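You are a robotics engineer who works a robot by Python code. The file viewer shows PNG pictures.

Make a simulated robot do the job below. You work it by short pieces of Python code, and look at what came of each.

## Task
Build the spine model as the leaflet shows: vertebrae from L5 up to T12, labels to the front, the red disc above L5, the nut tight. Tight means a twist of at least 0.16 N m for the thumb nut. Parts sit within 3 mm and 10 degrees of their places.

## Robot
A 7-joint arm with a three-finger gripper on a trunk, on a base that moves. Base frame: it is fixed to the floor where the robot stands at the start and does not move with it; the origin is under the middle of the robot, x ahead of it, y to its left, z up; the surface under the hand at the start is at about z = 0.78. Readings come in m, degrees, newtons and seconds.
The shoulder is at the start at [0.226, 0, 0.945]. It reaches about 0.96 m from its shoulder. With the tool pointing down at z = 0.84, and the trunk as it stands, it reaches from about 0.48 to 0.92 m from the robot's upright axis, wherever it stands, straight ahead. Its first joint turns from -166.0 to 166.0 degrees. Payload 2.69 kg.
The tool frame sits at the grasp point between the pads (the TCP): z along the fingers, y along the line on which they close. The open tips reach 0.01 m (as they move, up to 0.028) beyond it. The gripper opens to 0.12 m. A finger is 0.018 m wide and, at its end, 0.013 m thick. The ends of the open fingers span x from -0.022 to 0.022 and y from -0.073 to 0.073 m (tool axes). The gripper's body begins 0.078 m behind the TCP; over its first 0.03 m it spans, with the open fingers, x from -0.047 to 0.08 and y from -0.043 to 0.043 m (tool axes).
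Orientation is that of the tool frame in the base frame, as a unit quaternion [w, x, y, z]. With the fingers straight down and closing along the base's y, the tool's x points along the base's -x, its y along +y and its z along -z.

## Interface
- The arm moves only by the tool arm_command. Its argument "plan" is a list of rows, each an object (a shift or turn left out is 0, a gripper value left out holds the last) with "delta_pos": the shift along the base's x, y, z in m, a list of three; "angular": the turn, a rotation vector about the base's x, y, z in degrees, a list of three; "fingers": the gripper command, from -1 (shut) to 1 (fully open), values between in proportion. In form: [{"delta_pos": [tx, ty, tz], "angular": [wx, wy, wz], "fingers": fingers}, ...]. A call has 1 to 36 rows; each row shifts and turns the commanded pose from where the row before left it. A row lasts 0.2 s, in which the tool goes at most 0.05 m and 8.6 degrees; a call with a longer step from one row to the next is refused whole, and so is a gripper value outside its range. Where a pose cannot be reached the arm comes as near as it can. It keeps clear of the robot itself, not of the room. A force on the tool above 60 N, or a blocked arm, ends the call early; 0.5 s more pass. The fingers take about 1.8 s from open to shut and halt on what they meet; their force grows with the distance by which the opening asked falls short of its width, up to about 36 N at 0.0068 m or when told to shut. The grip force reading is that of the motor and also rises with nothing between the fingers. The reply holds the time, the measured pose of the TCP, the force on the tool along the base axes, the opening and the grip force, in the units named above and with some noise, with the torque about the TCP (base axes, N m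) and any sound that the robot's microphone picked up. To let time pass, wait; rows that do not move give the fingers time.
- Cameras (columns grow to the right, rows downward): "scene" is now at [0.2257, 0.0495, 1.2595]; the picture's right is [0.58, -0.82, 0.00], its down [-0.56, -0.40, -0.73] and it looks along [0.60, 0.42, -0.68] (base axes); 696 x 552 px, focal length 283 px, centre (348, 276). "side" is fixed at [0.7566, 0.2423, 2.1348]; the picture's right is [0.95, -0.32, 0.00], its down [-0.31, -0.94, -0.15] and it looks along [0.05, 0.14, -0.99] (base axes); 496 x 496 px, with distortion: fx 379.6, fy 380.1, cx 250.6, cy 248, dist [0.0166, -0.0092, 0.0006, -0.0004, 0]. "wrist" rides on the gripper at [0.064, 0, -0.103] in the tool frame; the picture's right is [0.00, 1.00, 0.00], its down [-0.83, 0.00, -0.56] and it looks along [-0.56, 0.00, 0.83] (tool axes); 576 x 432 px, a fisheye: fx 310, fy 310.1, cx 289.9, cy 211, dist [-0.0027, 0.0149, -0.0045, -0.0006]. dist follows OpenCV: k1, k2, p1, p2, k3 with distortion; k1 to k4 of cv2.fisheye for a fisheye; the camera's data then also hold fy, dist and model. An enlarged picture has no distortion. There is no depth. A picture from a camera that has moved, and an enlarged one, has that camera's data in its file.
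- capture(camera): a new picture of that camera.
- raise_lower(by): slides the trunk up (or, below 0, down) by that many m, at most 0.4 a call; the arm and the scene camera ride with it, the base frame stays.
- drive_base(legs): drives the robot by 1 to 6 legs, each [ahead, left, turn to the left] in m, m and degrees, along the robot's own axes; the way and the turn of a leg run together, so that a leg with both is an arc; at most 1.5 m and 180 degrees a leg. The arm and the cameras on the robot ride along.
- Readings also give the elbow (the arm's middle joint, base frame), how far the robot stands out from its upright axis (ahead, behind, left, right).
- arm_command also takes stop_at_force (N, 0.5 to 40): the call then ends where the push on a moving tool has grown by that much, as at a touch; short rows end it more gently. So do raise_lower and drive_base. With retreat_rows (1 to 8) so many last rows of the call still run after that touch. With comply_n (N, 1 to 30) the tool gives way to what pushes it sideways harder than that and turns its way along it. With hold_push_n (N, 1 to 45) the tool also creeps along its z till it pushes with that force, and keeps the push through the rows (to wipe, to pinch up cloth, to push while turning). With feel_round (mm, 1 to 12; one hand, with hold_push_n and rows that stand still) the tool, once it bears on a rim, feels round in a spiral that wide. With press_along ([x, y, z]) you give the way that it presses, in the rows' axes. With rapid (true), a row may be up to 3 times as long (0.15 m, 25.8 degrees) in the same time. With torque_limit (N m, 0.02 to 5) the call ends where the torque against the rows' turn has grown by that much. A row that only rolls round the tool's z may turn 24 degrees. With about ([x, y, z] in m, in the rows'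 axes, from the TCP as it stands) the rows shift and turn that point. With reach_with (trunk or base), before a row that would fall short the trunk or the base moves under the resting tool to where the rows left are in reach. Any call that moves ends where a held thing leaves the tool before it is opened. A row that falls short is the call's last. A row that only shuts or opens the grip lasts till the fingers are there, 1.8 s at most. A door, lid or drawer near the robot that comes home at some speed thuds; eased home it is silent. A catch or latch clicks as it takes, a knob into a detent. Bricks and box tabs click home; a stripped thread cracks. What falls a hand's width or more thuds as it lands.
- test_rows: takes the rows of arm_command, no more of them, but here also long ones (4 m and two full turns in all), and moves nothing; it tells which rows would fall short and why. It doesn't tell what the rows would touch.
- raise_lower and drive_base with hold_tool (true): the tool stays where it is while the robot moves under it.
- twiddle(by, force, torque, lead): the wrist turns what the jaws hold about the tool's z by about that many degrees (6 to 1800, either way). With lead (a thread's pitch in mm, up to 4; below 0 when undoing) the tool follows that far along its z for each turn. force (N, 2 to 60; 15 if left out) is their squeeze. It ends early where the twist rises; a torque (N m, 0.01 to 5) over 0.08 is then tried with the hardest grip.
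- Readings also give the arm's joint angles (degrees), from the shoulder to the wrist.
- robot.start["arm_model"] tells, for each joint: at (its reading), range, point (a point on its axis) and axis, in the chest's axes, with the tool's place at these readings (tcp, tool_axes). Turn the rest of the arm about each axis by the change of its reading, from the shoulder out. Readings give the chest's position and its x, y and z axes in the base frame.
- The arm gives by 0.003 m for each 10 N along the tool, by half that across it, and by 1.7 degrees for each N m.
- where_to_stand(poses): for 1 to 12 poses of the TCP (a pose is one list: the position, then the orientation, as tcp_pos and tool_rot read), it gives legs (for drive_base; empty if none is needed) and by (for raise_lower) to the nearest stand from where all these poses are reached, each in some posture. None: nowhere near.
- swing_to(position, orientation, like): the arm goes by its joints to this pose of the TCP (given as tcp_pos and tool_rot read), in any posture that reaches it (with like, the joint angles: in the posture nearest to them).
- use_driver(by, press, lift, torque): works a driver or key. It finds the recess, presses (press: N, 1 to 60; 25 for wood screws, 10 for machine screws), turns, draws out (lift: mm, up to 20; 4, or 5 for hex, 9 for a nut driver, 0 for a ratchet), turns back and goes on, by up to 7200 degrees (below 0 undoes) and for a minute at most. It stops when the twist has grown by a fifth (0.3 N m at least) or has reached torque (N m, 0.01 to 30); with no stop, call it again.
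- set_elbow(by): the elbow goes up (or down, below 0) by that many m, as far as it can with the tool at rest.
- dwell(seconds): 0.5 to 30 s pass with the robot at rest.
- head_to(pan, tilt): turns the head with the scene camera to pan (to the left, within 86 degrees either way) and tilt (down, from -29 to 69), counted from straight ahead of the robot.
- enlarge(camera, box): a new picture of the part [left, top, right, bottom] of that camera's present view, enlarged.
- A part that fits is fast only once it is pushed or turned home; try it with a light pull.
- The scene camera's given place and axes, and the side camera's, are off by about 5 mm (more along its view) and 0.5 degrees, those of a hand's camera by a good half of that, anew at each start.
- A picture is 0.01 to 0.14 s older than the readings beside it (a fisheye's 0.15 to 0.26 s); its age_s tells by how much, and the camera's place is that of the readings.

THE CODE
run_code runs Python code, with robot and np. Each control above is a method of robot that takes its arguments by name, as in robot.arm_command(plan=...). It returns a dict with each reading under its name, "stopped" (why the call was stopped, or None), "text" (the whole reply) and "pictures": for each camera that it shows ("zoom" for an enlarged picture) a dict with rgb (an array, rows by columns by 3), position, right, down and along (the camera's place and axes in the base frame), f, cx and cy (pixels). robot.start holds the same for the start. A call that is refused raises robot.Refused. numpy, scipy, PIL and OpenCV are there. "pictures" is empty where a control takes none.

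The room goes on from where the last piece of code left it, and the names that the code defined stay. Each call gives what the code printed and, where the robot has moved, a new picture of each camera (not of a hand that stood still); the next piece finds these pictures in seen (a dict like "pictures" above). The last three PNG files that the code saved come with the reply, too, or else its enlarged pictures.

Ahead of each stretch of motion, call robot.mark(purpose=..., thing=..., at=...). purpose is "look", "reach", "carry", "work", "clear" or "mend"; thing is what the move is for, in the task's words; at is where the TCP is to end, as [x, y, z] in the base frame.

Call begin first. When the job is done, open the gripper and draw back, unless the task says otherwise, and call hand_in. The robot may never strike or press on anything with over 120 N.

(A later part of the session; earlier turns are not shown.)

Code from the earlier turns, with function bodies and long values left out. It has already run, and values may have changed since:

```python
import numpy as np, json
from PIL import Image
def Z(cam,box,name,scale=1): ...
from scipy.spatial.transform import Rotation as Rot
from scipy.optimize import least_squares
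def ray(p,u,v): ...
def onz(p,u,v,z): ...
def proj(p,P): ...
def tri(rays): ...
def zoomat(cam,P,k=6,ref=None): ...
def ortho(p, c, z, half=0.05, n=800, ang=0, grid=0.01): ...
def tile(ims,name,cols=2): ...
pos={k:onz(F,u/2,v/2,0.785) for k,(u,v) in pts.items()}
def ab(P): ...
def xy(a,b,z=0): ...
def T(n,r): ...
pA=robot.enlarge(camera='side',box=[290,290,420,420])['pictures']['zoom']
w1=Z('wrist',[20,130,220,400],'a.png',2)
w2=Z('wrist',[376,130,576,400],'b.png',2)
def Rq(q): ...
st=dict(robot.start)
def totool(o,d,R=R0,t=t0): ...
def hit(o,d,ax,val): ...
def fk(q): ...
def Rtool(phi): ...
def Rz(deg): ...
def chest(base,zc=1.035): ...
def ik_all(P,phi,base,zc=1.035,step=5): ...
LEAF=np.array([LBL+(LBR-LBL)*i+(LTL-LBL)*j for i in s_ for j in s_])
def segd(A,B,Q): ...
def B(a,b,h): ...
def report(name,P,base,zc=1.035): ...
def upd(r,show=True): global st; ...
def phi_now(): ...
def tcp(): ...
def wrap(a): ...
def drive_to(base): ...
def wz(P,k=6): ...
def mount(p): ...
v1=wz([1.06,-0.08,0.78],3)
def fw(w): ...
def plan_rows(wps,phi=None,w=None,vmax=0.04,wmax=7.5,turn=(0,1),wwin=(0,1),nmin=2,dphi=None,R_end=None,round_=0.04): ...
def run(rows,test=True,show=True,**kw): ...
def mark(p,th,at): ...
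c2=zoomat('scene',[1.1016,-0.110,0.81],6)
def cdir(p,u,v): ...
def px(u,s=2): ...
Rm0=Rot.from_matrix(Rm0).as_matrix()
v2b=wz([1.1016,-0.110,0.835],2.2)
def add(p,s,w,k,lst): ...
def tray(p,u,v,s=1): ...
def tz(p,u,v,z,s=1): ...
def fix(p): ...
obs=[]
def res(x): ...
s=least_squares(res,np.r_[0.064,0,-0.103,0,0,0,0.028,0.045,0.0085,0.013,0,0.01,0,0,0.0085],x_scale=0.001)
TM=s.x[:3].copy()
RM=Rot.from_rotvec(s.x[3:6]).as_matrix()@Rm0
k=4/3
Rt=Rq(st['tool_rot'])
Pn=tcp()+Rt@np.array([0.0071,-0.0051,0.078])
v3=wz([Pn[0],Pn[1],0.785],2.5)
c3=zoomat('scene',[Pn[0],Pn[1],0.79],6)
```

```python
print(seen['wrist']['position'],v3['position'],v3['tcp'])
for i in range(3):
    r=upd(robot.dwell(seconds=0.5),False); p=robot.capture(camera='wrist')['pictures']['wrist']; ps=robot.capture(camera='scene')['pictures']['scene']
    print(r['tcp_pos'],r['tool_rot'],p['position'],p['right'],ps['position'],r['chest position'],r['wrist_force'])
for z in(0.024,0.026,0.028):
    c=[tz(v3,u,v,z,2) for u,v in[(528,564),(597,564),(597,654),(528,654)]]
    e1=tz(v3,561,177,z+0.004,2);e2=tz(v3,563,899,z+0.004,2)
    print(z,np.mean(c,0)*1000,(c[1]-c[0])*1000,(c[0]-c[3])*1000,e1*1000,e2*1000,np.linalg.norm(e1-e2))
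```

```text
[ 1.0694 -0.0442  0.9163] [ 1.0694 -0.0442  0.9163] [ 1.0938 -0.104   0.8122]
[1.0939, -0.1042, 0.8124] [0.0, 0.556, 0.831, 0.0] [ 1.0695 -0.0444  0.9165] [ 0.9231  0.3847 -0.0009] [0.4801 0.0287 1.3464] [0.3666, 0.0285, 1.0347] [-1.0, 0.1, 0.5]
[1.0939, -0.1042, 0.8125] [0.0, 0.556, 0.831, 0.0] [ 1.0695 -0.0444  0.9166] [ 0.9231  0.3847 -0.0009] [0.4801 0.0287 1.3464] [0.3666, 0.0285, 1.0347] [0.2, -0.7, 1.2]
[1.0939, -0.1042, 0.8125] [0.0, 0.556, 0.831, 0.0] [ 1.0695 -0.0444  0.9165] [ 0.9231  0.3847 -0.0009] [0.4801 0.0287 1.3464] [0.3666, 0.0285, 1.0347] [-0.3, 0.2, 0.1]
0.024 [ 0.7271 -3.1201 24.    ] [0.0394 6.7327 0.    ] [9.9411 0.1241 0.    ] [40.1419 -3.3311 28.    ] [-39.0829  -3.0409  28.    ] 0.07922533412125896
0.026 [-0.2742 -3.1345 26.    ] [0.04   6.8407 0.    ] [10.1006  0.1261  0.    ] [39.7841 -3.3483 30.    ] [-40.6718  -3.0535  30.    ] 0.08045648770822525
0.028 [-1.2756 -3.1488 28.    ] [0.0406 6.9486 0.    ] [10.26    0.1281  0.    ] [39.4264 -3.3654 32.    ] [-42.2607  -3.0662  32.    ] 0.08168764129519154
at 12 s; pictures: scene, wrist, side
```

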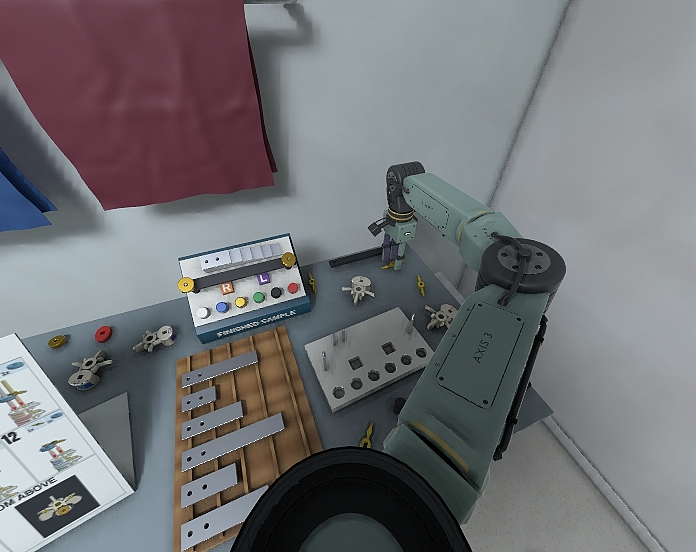

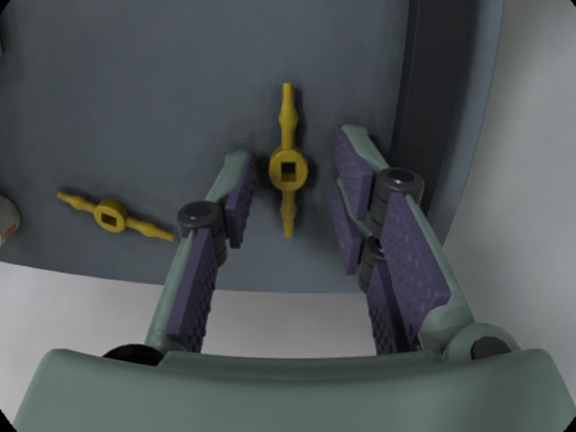

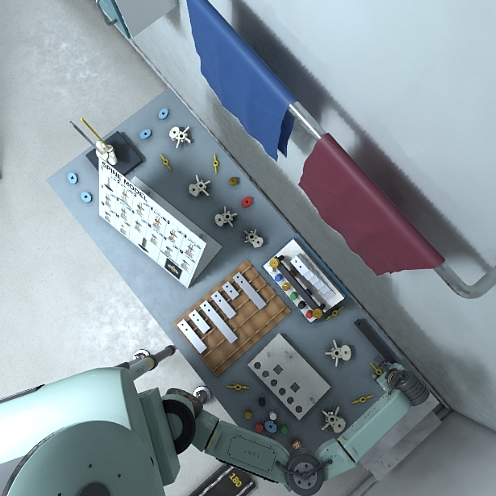

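```python
Rt=Rq(st['tool_rot']); d=Rt@np.array([0.0,-0.0031,0.0])
rows=[{'delta_pos':[float(d[0]/3),float(d[1]/3),-0.001]} for i in range(3)]+[{'delta_pos':[0,0,-0.0008]} for i in range(10)]
r=run(rows,test=False,stop_at_force=3)
print(r['text'])
v4=wz([Pn[0],Pn[1],0.785],2.5); Image.fromarray(v4['rgb']).resize((1152,1152),Image.LANCZOS).save('a.png')
print(mount(v4),r['pictures']['wrist']['position'],v4['position'])
```

```text
t 14.0 tcp [1.0922, -0.1058, 0.8086] phi 112.33 tilt [0. 0.] F [-0.7, -0.1, 1.1] M [-0.04, -0.02, 0.0] w 0.0357 gf 0.1 stop stopped in row 9: the force on the tool changed by as much as was asked; the commanded pose now lies on the row's line, as far along as the tool got
   q [45.1, 95.9, -97.5, 66.7, -81.6, 85.5, -91.7] elbow [0.744, -0.202, 1.0683] base [0.2394, 0.0313, -0.2] trunk [-0.612, 0.001]
    {"joints allow a turn about the tool's z of": [280.0, -80.0], 'stopped in row 9': "the force on the tool changed by as much as was asked; the commanded pose now lies on the row's line, as far along as the tool got"}
time: 14.0
tcp_pos: [1.0922, -0.1058, 0.8086]
tool_rot: [0.0, 0.557, 0.831, 0.0]
wrist_force: [-0.7, -0.1, 1.1]
moment: [-0.04, -0.02, 0.0]
width: 0.0357
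gripper_force: 0.1
joint angles: [45.1, 95.9, -97.5, 66.7, -81.6, 85.5, -91.7]
elbow: [0.744, -0.202, 1.0683]
joints allow a turn about the tool's z of: [280.0, -80.0]
trunk travel left (down, up): [-0.612, 0.001]
robot x, y, heading: [0.2394, 0.0313, -0.2]
stands out: [0.901, 0.306, 0.306, 0.306]
chest position: [0.3665, 0.0285, 1.0347]
chest axes: [[1.0, -0.0031, 0.0], [0.0031, 1.0, 0.0], [0.0, 0.0, 1.0]]
head pan, tilt: [0.0, 45.0]
stopped in row 9: the force on the tool changed by as much as was asked; the commanded pose now lies on the row's line, as far along as the tool got
Traceback (most recent call last):
  File "code24", line 7, in <module>
    print(mount(v4),r['pictures']['wrist']['position'],v4['position'])
                    ~~~~~~~~~~~~~^^^^^^^^^
KeyError: 'wrist'
at 14 s; pictures: scene, wrist, side, a.png
```

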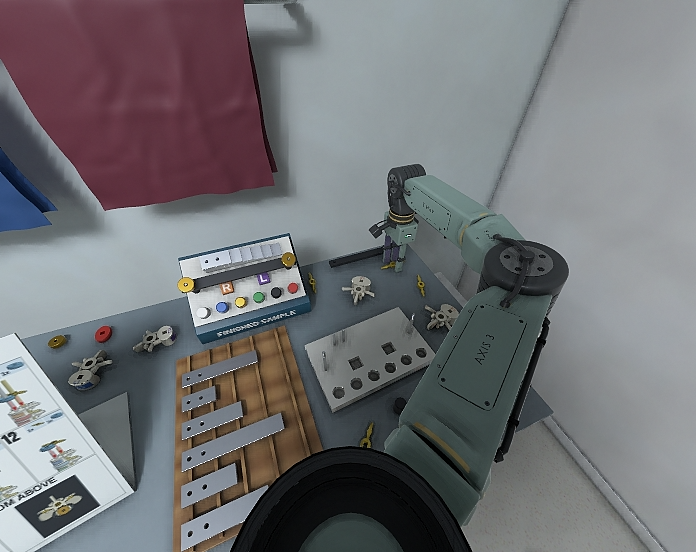

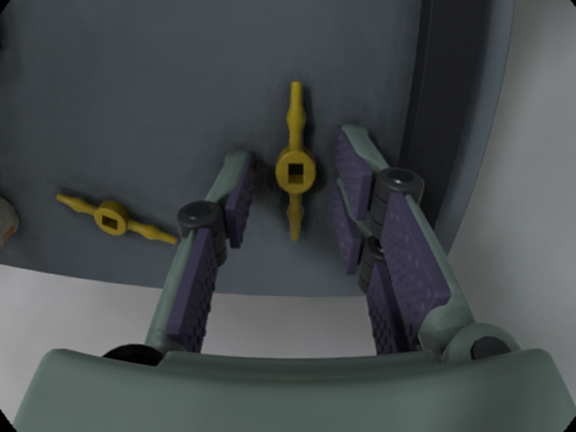

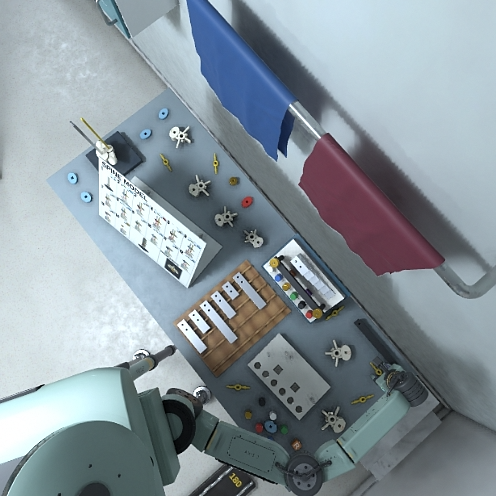

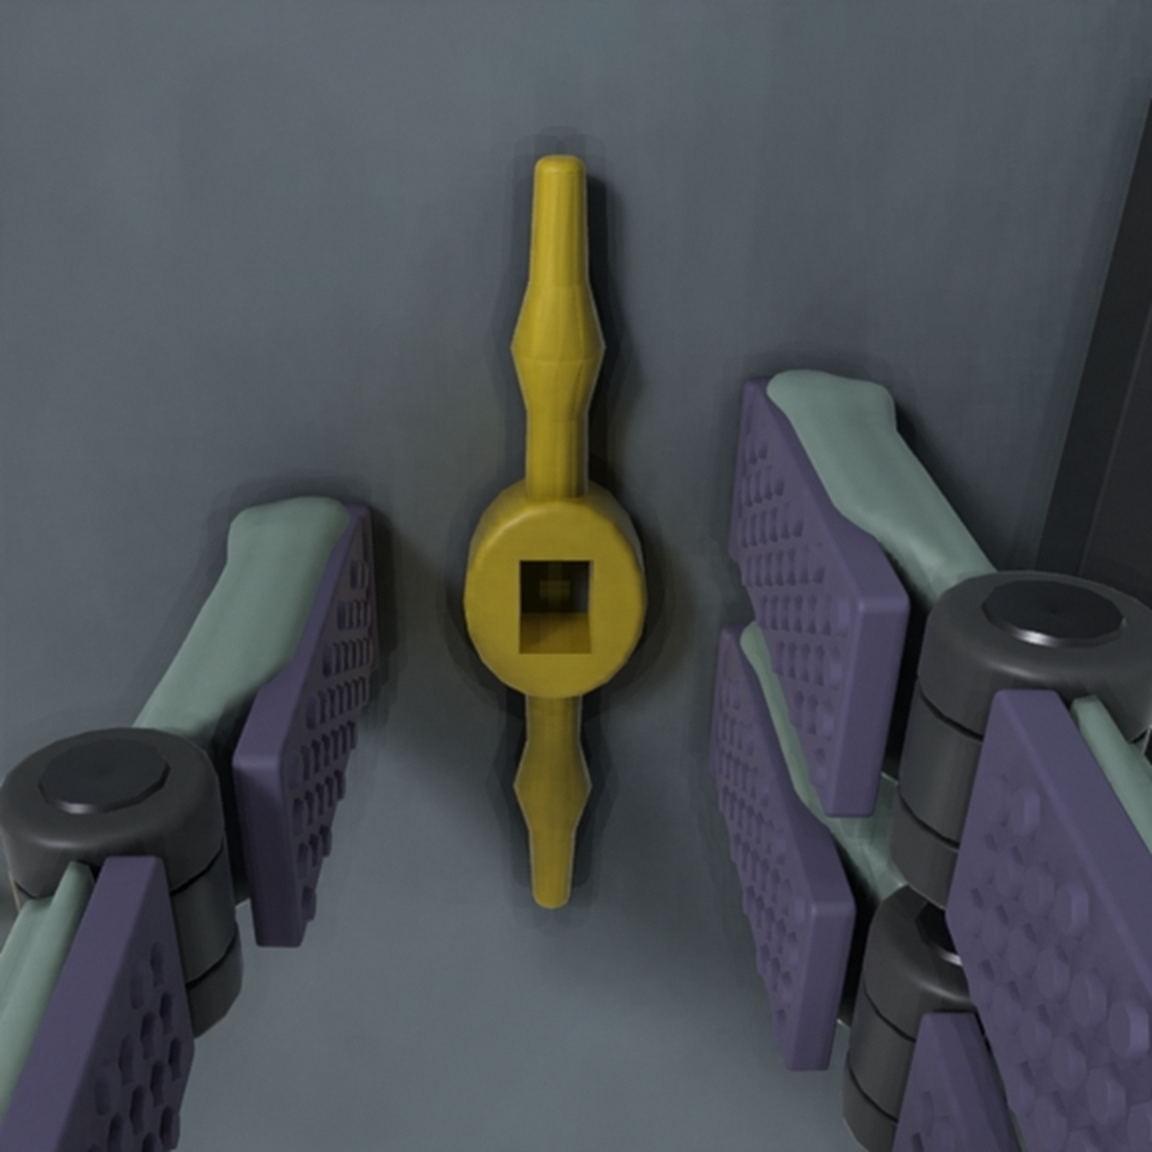

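```python
for z in(0.020,0.022):
    c=[tz(v4,u,v,z,2) for u,v in[(519,560),(592,561),(590,653),(520,652)]]
    e1=tz(v4,560,160,z+0.004,2);e2=tz(v4,550,905,z+0.004,2)
    print(z,np.mean(c,0)*1000,(c[1]-c[0])*1000,(c[0]-c[3])*1000,e1*1000,e2*1000,np.linalg.norm(e1-e2))
# dead-reckoned commanded pose
CP=tcp().copy(); CR=Rtool(112.5)
def tcp(): return CP.copy()
def phi_now(): return np.degrees(np.arctan2(CR[1,0],CR[0,0]))
def mtcp(): return np.array(st['tcp_pos'])
def sync():
    global CP,CR
    CP=mtcp(); R=Rq(st['tool_rot']); CR=Rtool(np.degrees(np.arctan2(R[1,0],R[0,0])))
def upd(r,show=True):
    for k,v in r.items():
        if k!='pictures': st[k]=v
    if show:
        R=Rq(st['tool_rot'])
        print('t',st['time'],'tcp',st['tcp_pos'],'cmd',CP,'phi %.2f/%.2f tilt'%(np.degrees(np.arctan2(R[1,0],R[0,0])),phi_now()),np.round(np.degrees(R[:2,2]),2),'F',st['wrist_force'],'M',st['moment'],'w',st['width'],'gf',st['gripper_force'])
        print('   q',st['joint angles'],'elbow',st['elbow'],'base',st['robot x, y, heading'],'trunk',st['trunk travel left (down, up)'][1])
        if r.get('stopped'): print('   STOP',r['stopped'])
        ex={k:v for k,v in r.items() if k not in('pictures','text','stopped','time','tcp_pos','tool_rot','wrist_force','moment','width','gripper_force','joint angles','elbow','robot x, y, heading','trunk travel left (down, up)','stands out','chest position','chest axes','head pan, tilt') and not k.startswith('joints allow') and not k.startswith('stopped in')}
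        if ex: print('   ',ex)
    return r
import inspect
_old=plan_rows
def plan_rows(wps,**kw):
    keep=st['tool_rot']; q=Rot.from_matrix(CR).as_quat(); st['tool_rot']=[q[3],q[0],q[1],q[2]]
    try: return _old(wps,**kw)
    finally: st['tool_rot']=keep
def run(rows,test=True,show=True,**kw):
    global CP,CR
    if test:
        t=robot.test_rows(plan=rows[:36])
        if 'every row is in reach' not in t: raise RuntimeError('NOT RUN: '+t['text'])
    r=None
    for i in range(0,len(rows),36):
        part=rows[i:i+36]; r=robot.arm_command(plan=part,**kw)
        path=[CP.copy()]; Rs=[CR]
        for row in part:
            path.append(path[-1]+np.array(row.get('delta_pos',[0,0,0]))); Rs.append(Rot.from_rotvec(np.radians(row.get('angular',[0,0,0]))).as_matrix()@Rs[-1])
        if r['stopped']:
            m=np.array(r['tcp_pos']); best=(1e9,None,None)
            for j in range(len(part)):
                for t_ in np.linspace(0,1,21):
                    p=path[j]+(path[j+1]-path[j])*t_; e=np.linalg.norm(p-m)
                    if e<best[0]: best=(e,p,Rs[j])
            CP,CR=best[1],best[2]
        else: CP,CR=path[-1],Rs[-1]
        upd(r,show)
        if r['stopped']: break
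    return r
def wz(P,k=6,tool=False):
    W,H=576,432; w=H/k
    if tool: q=RM.T@(np.array(P)-TM)
    else: q=RM.T@(CR.T@(np.array(P)-CP)-TM)
    rr=np.hypot(q[0],q[1]); th=np.arctan2(rr,q[2]); u=289.9+310*th*q[0]/rr; v=211+310*th*q[1]/rr
    l=min(max(u-w/2,0),W-w); t=min(max(v-w/2,0),H-w)
    p=dict(robot.enlarge(camera='wrist',box=[float(l),float(t),float(l+w),float(t+w)])['pictures']['zoom'])
    p['given']=p['position'].copy(); p['tcp']=CP.copy(); p['Rt']=CR.copy(); p['mtcp']=mtcp(); p['mR']=Rq(st['tool_rot']); return p
def show(p,name,s=2): 
    im=Image.fromarray(p['rgb']); im.resize((int(im.width*s),int(im.height*s)),Image.LANCZOS).save(name)
run([{'delta_pos':[0,0,0.0006]},{'fingers':fw(0.014)}],test=False)
v5=wz([0,0,0.024],2,True); show(v5,'a.png')
```

```text
0.02 [ 2.1142  0.3603 20.    ] [-0.0626  6.9018  0.    ] [ 9.8698 -0.1092  0.    ] [41.5022  0.1974 24.    ] [-37.9378   0.4343  24.    ] 0.0794404135504749
0.022 [ 1.1026  0.4032 22.    ] [-0.0636  7.0161  0.    ] [10.0334 -0.111  -0.    ] [41.1548  0.2363 26.    ] [-39.5593   0.477   26.    ] 0.08071450804599112
t 15.2 tcp [1.093, -0.1065, 0.8097] cmd [ 1.0922 -0.1058  0.8092] phi 112.33/112.50 tilt [ 0.41 -0.  ] F [0.0, 0.3, 0.3] M [0.05, 0.01, 0.02] w 0.0175 gf 13.9
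   q [45.3, 95.9, -97.4, 67.1, -81.8, 85.1, -91.5] elbow [0.7423, -0.1991, 1.0714] base [0.2394, 0.0313, -0.2] trunk 0.001
at 15 s; pictures: scene, wrist, side, a.png
```

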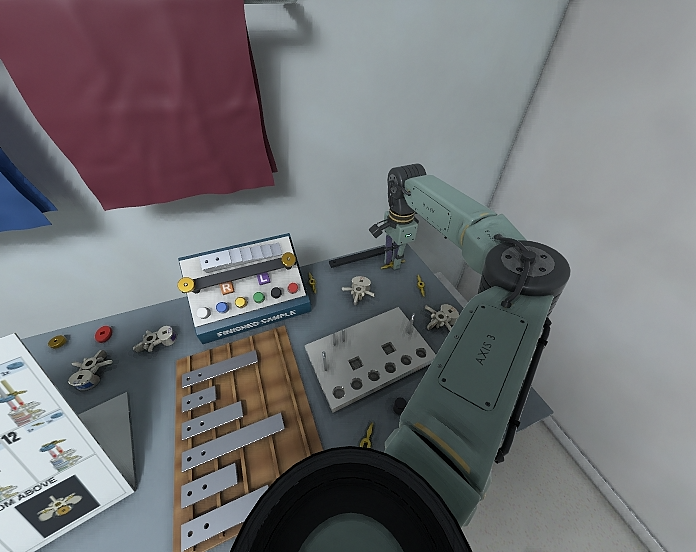

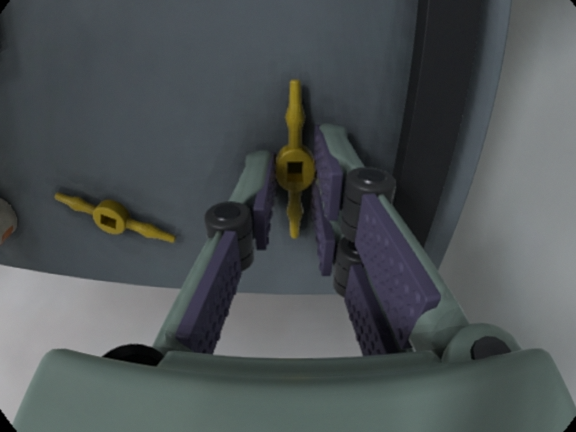

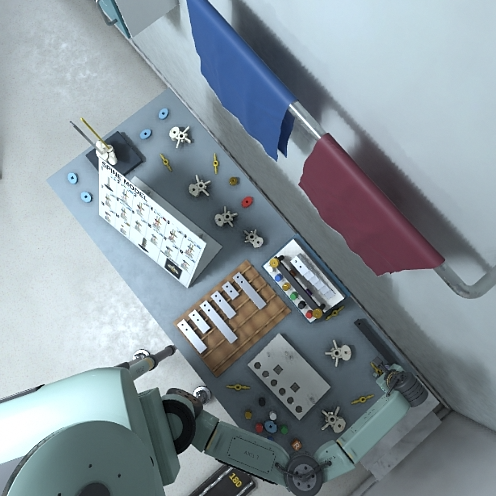

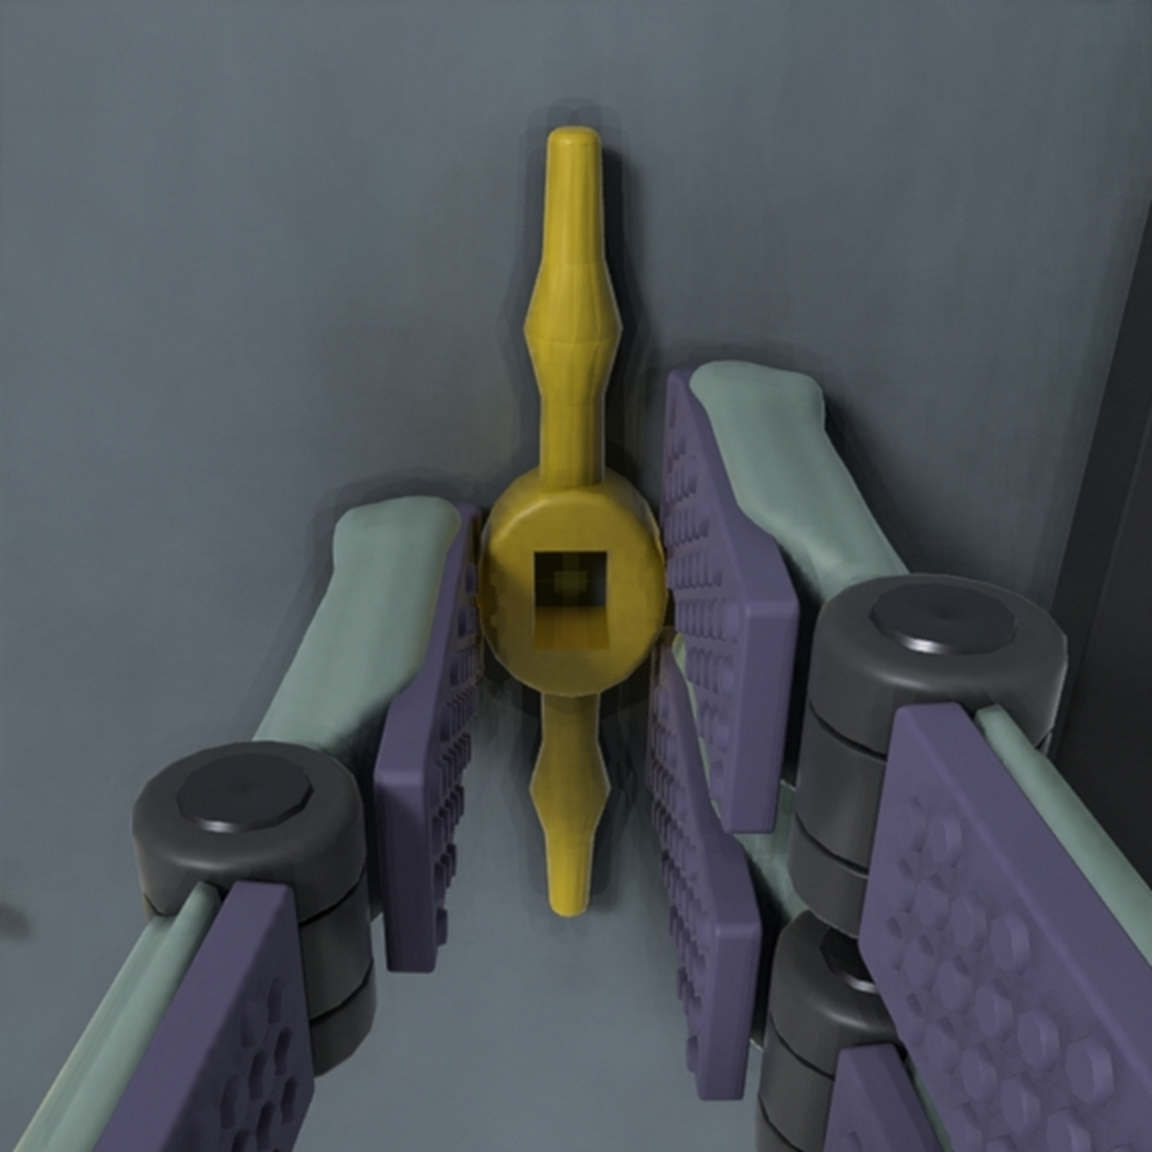

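```python
def zmax(P,base):
    for z in np.arange(1.20,1.10,-0.004):
        if ik_all([P[0],P[1],z],0,base,step=2): return z
for a in(0.22,0.26):
  for b in(0.28,0.36,0.44):
    for h in(0,15):
        base=B(a,b,h); S=chest(base)[0]+chest(base)[1]@np.array([0.1,0,0]); out=[]
        for k in ['blueA','blueB','blueC','blueD','red','nut','L3','L2','L1','T12','n1','n2','n6']:
            o=[x for x in ik_all([*pos[k][:2],0.812],0,base) if x[0]>=0]
            out.append('%s %s'%(k,'--' if not o else '%.0f/%.0f'%(np.linalg.norm(o[0][2]-S)*100,1000*max(segd(x[1],x[2],LEAF) for x in o[:4]))))
        print(a,b,h,'zmax %.3f'%zmax(xy(0.758,0.689),base),' '.join(out))
```

```text
0.22 0.28 0 zmax 1.172 blueA 47/115 blueB 38/112 blueC 61/124 blueD 70/84 red 58/109 nut 59/128 L3 63/137 L2 47/91 L1 45/65 T12 54/122 n1 52/113 n2 60/134 n6 53/439
0.22 0.28 15 zmax 1.176 blueA 41/107 blueB 33/113 blueC 58/128 blueD 67/121 red 59/110 nut 59/124 L3 61/142 L2 47/86 L1 47/61 T12 57/106 n1 50/107 n2 59/133 n6 59/425
0.22 0.36 0 zmax 1.180 blueA 39/107 blueB 31/112 blueC 56/134 blueD 66/138 red 59/111 nut 59/126 L3 60/145 L2 46/86 L1 47/61 T12 57/102 n1 48/108 n2 58/130 n6 61/415
0.22 0.36 15 zmax 1.184 blueA 34/111 blueB 26/109 blueC 53/131 blueD 63/151 red 61/110 nut 60/120 L3 58/142 L2 46/81 L1 49/58 T12 60/86 n1 47/103 n2 59/133 n6 67/356
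0.22 0.44 0 zmax 1.184 blueA 32/111 blueB 24/109 blueC 52/135 blueD 62/156 red 61/112 nut 60/122 L3 57/147 L2 46/80 L1 49/57 T12 61/84 n1 46/104 n2 58/128 n6 69/337
0.22 0.44 15 zmax 1.188 blueA 27/103 blueB 20/120 blueC 50/126 blueD 60/155 red 64/117 nut 62/121 L3 56/137 L2 47/75 L1 52/59 T12 65/82 n1 45/98 n2 59/130 n6 --
0.26 0.28 0 zmax 1.172 blueA 46/109 blueB 37/103 blueC 58/139 blueD 67/129 red 54/116 nut 55/130 L3 60/154 L2 43/94 L1 41/64 T12 50/127 n1 49/123 n2 56/148 n6 52/436
0.26 0.28 15 zmax 1.180 blueA 40/102 blueB 31/104 blueC 55/142 blueD 64/154 red 55/108 nut 55/124 L3 58/155 L2 43/87 L1 43/59 T12 53/112 n1 46/119 n2 55/136 n6 58/421
0.26 0.36 0 zmax 1.184 blueA 38/102 blueB 29/102 blueC 53/148 blueD 62/165 red 55/108 nut 55/125 L3 56/162 L2 42/86 L1 43/59 T12 53/108 n1 45/120 n2 54/139 n6 60/410
0.26 0.36 15 zmax 1.188 blueA 32/106 blueB 24/97 blueC 50/143 blueD 60/168 red 57/110 nut 56/128 L3 54/155 L2 42/80 L1 45/61 T12 57/93 n1 43/108 n2 55/133 n6 66/348
0.26 0.44 0 zmax 1.188 blueA 30/107 blueB 22/95 blueC 48/146 blueD 58/171 red 57/110 nut 56/120 L3 53/159 L2 42/79 L1 45/60 T12 58/89 n1 42/108 n2 54/135 n6 68/328
0.26 0.44 15 zmax 1.192 blueA 25/97 blueB 17/105 blueC 46/141 blueD 56/172 red 60/110 nut 58/121 L3 52/154 L2 43/73 L1 49/58 T12 62/78 n1 41/99 n2 55/128 n6 --
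at 15 s; pictures: none, as the robot has not moved
```

```python
MB=B(0.23,0.30,8)
ROD=np.array([0.4264,0.9076,1.095]); CORD=np.array([0.4545,0.9187,1.079])
def rel(P,phi,frm,to):
    """pose that, held while the base goes from frm to to, ends at (P,phi)"""
    v=Rz(-to[2])@(np.array(P)-np.array([to[0],to[1],0])); return Rz(frm[2])@v+np.array([frm[0],frm[1],0]),phi-to[2]+frm[2]
def drive(base):
    global CP,CR
    x,y,h=base_now(); d=np.array([base[0]-x,base[1]-y,0]); dh=wrap(base[2]-h)
    v=Rz(-(h+dh/2))@d
    if abs(dh)>1e-3: v=v*(np.radians(dh)/2)/np.sin(np.radians(dh)/2)
    r=robot.drive_base(legs=[[float(v[0]),float(v[1]),float(dh)]]); upd(r,False); sync(); return upd(r)
def base_now():
    c=np.array(st['chest position']); A=np.array(st['chest axes']); h=np.degrees(np.arctan2(A[0][1],A[0][0])); p=c-0.1288*A[0]
    return (p[0],p[1],h)
print(base_now(),st['robot x, y, heading'])
H=CORD-Rtool(111.4)@np.array([0.02,-0.015,0]); H[2]=1.155
Pc,phc=rel(H,111.4,base_now(),MB); print(Pc,phc)
mark('carry','nerve',[CORD[0],CORD[1],1.09])
rows=plan_rows([CP+[0,0,0.1],[0.9,0.12,1.12],Pc],phi=phc,turn=(0.15,1),round_=0.09)
print(len(rows)); run(rows)
drive(MB)
upd(robot.head_to(pan=28,tilt=36),False)
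v6=wz(CORD,2); show(v6,'a.png')
c6=zoomat('scene',CORD+[0,0,0.02],5); show(c6,'b.png')
```

```text
(np.float64(0.23779999999999998), np.float64(0.0288864), np.float64(-0.17188682288001592)) [0.2394, 0.0313, -0.2]
[0.8282 0.3174 1.155 ] 81.82811317711999
22
t 20.1 tcp [0.8271, 0.3177, 1.1556] cmd [0.8282 0.3174 1.155 ] phi 81.56/81.83 tilt [ 0.31 -0.19] F [0.7, 0.3, 0.0] M [0.0, -0.02, 0.03] w 0.0175 gf 13.8
   q [13.0, 123.7, -69.2, 83.8, -56.5, 110.8, 1.5] elbow [0.7572, -0.0073, 1.2473] base [0.2394, 0.0313, -0.2] trunk 0.001
t 23.7 tcp [0.4756, 0.9055, 1.1555] cmd [0.4756 0.9055 1.1555] phi 111.19/111.19 tilt [0.32 0.06] F [0.0, -0.3, -0.1] M [0.02, -0.04, -0.01] w 0.0175 gf 13.6
   q [13.0, 123.7, -69.2, 83.8, -56.5, 110.8, 1.5] elbow [0.5756, 0.5874, 1.2448] base [0.1063, 0.3654, 29.3] trunk 0.001
at 25 s; pictures: scene, wrist, side, a.png, b.png
```

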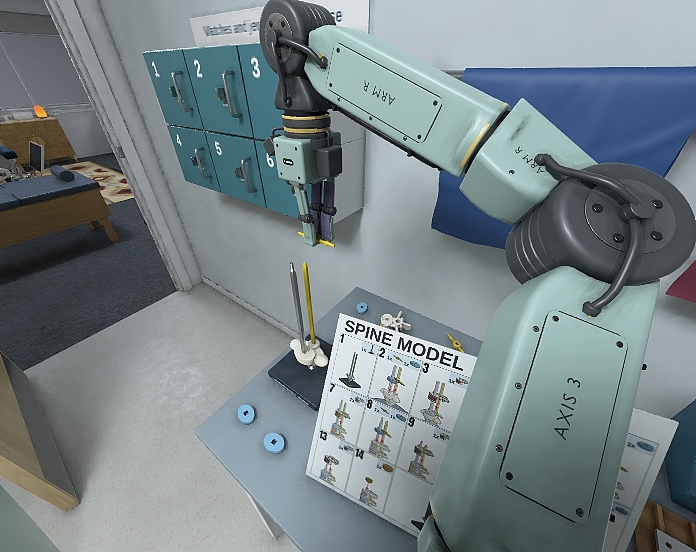

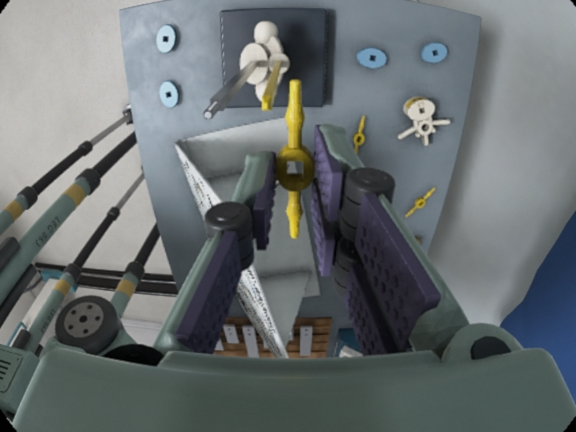

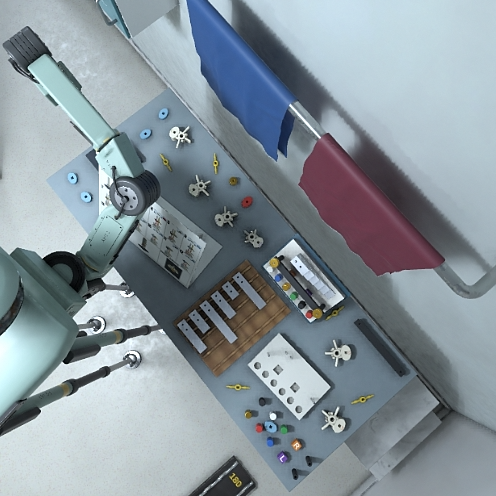

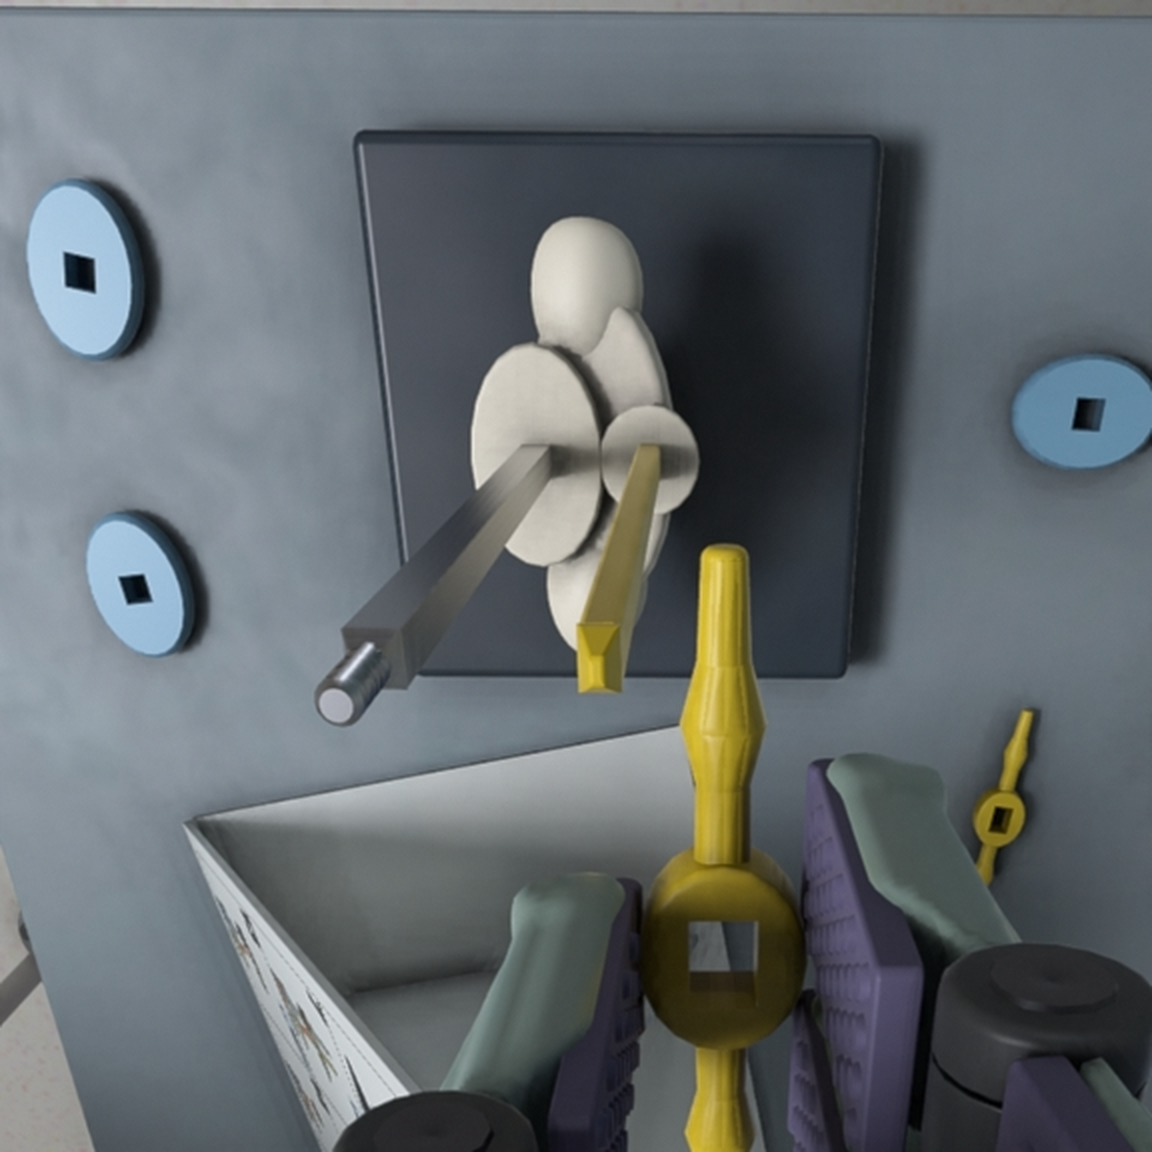

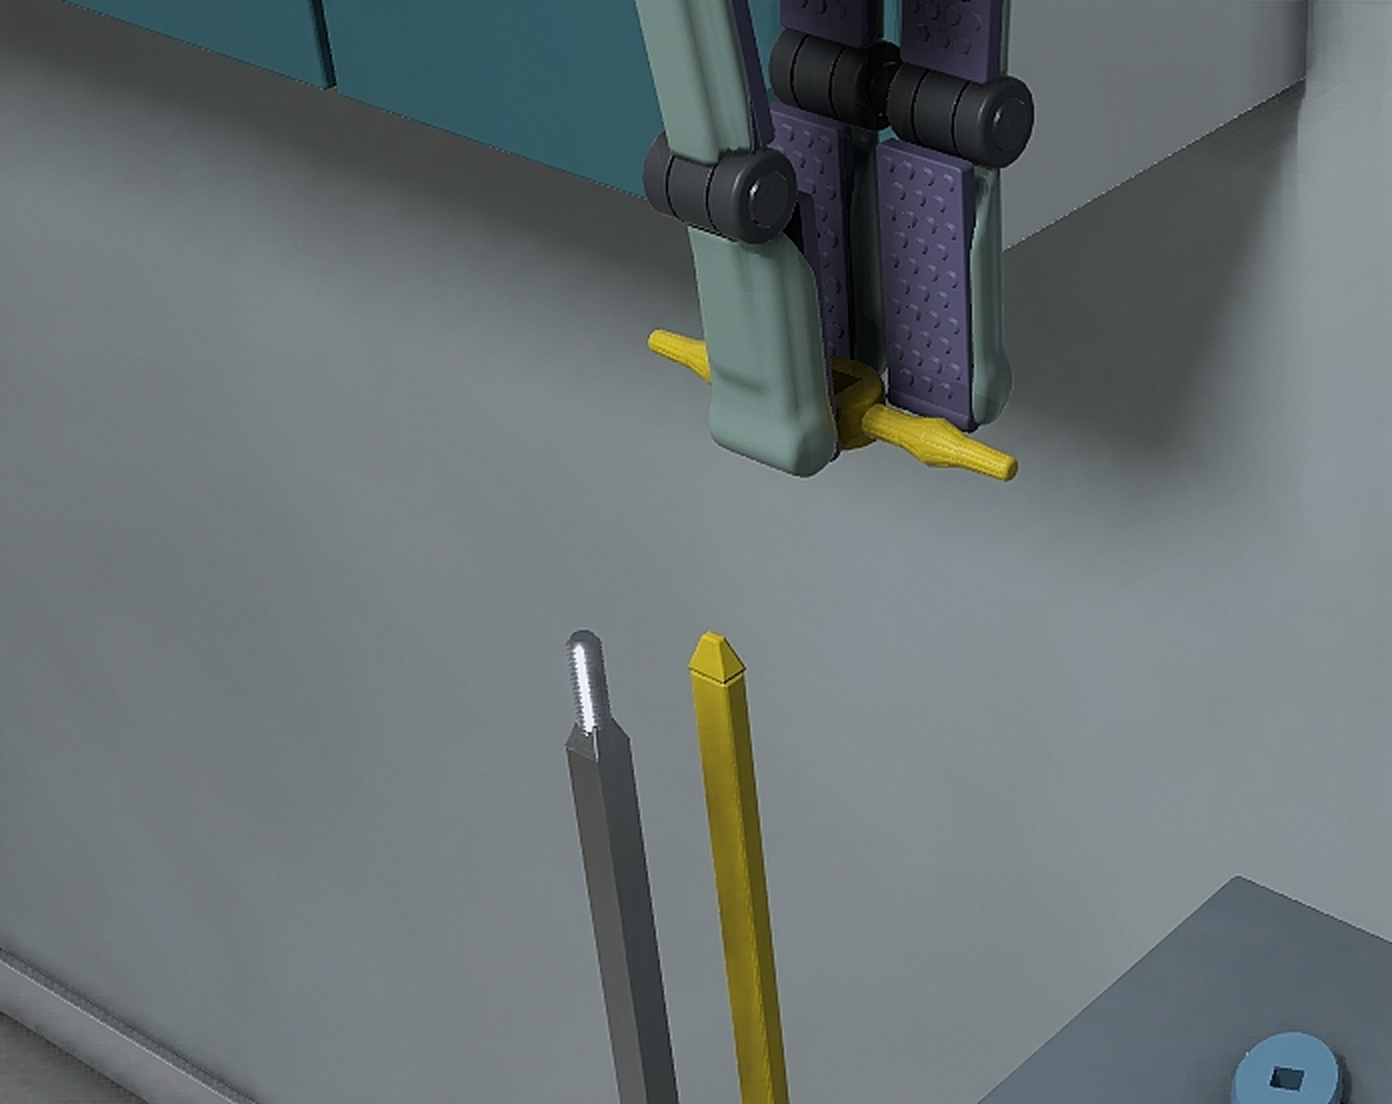

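```python
def wzt(v,u_,v_,s,z,k):
    return wz(tz(v,u_,v_,z,s),k,True)
a1=wzt(v6,470,670,2,0.07,5); show(a1,'a.png')
a2=wzt(v6,590,460,2,0.28,6); show(a2,'b.png')
a3=wz([0.002,0,0.022],6,True); show(a3,'c.png')
```

```text
at 25 s; pictures: a.png, b.png, c.png
```

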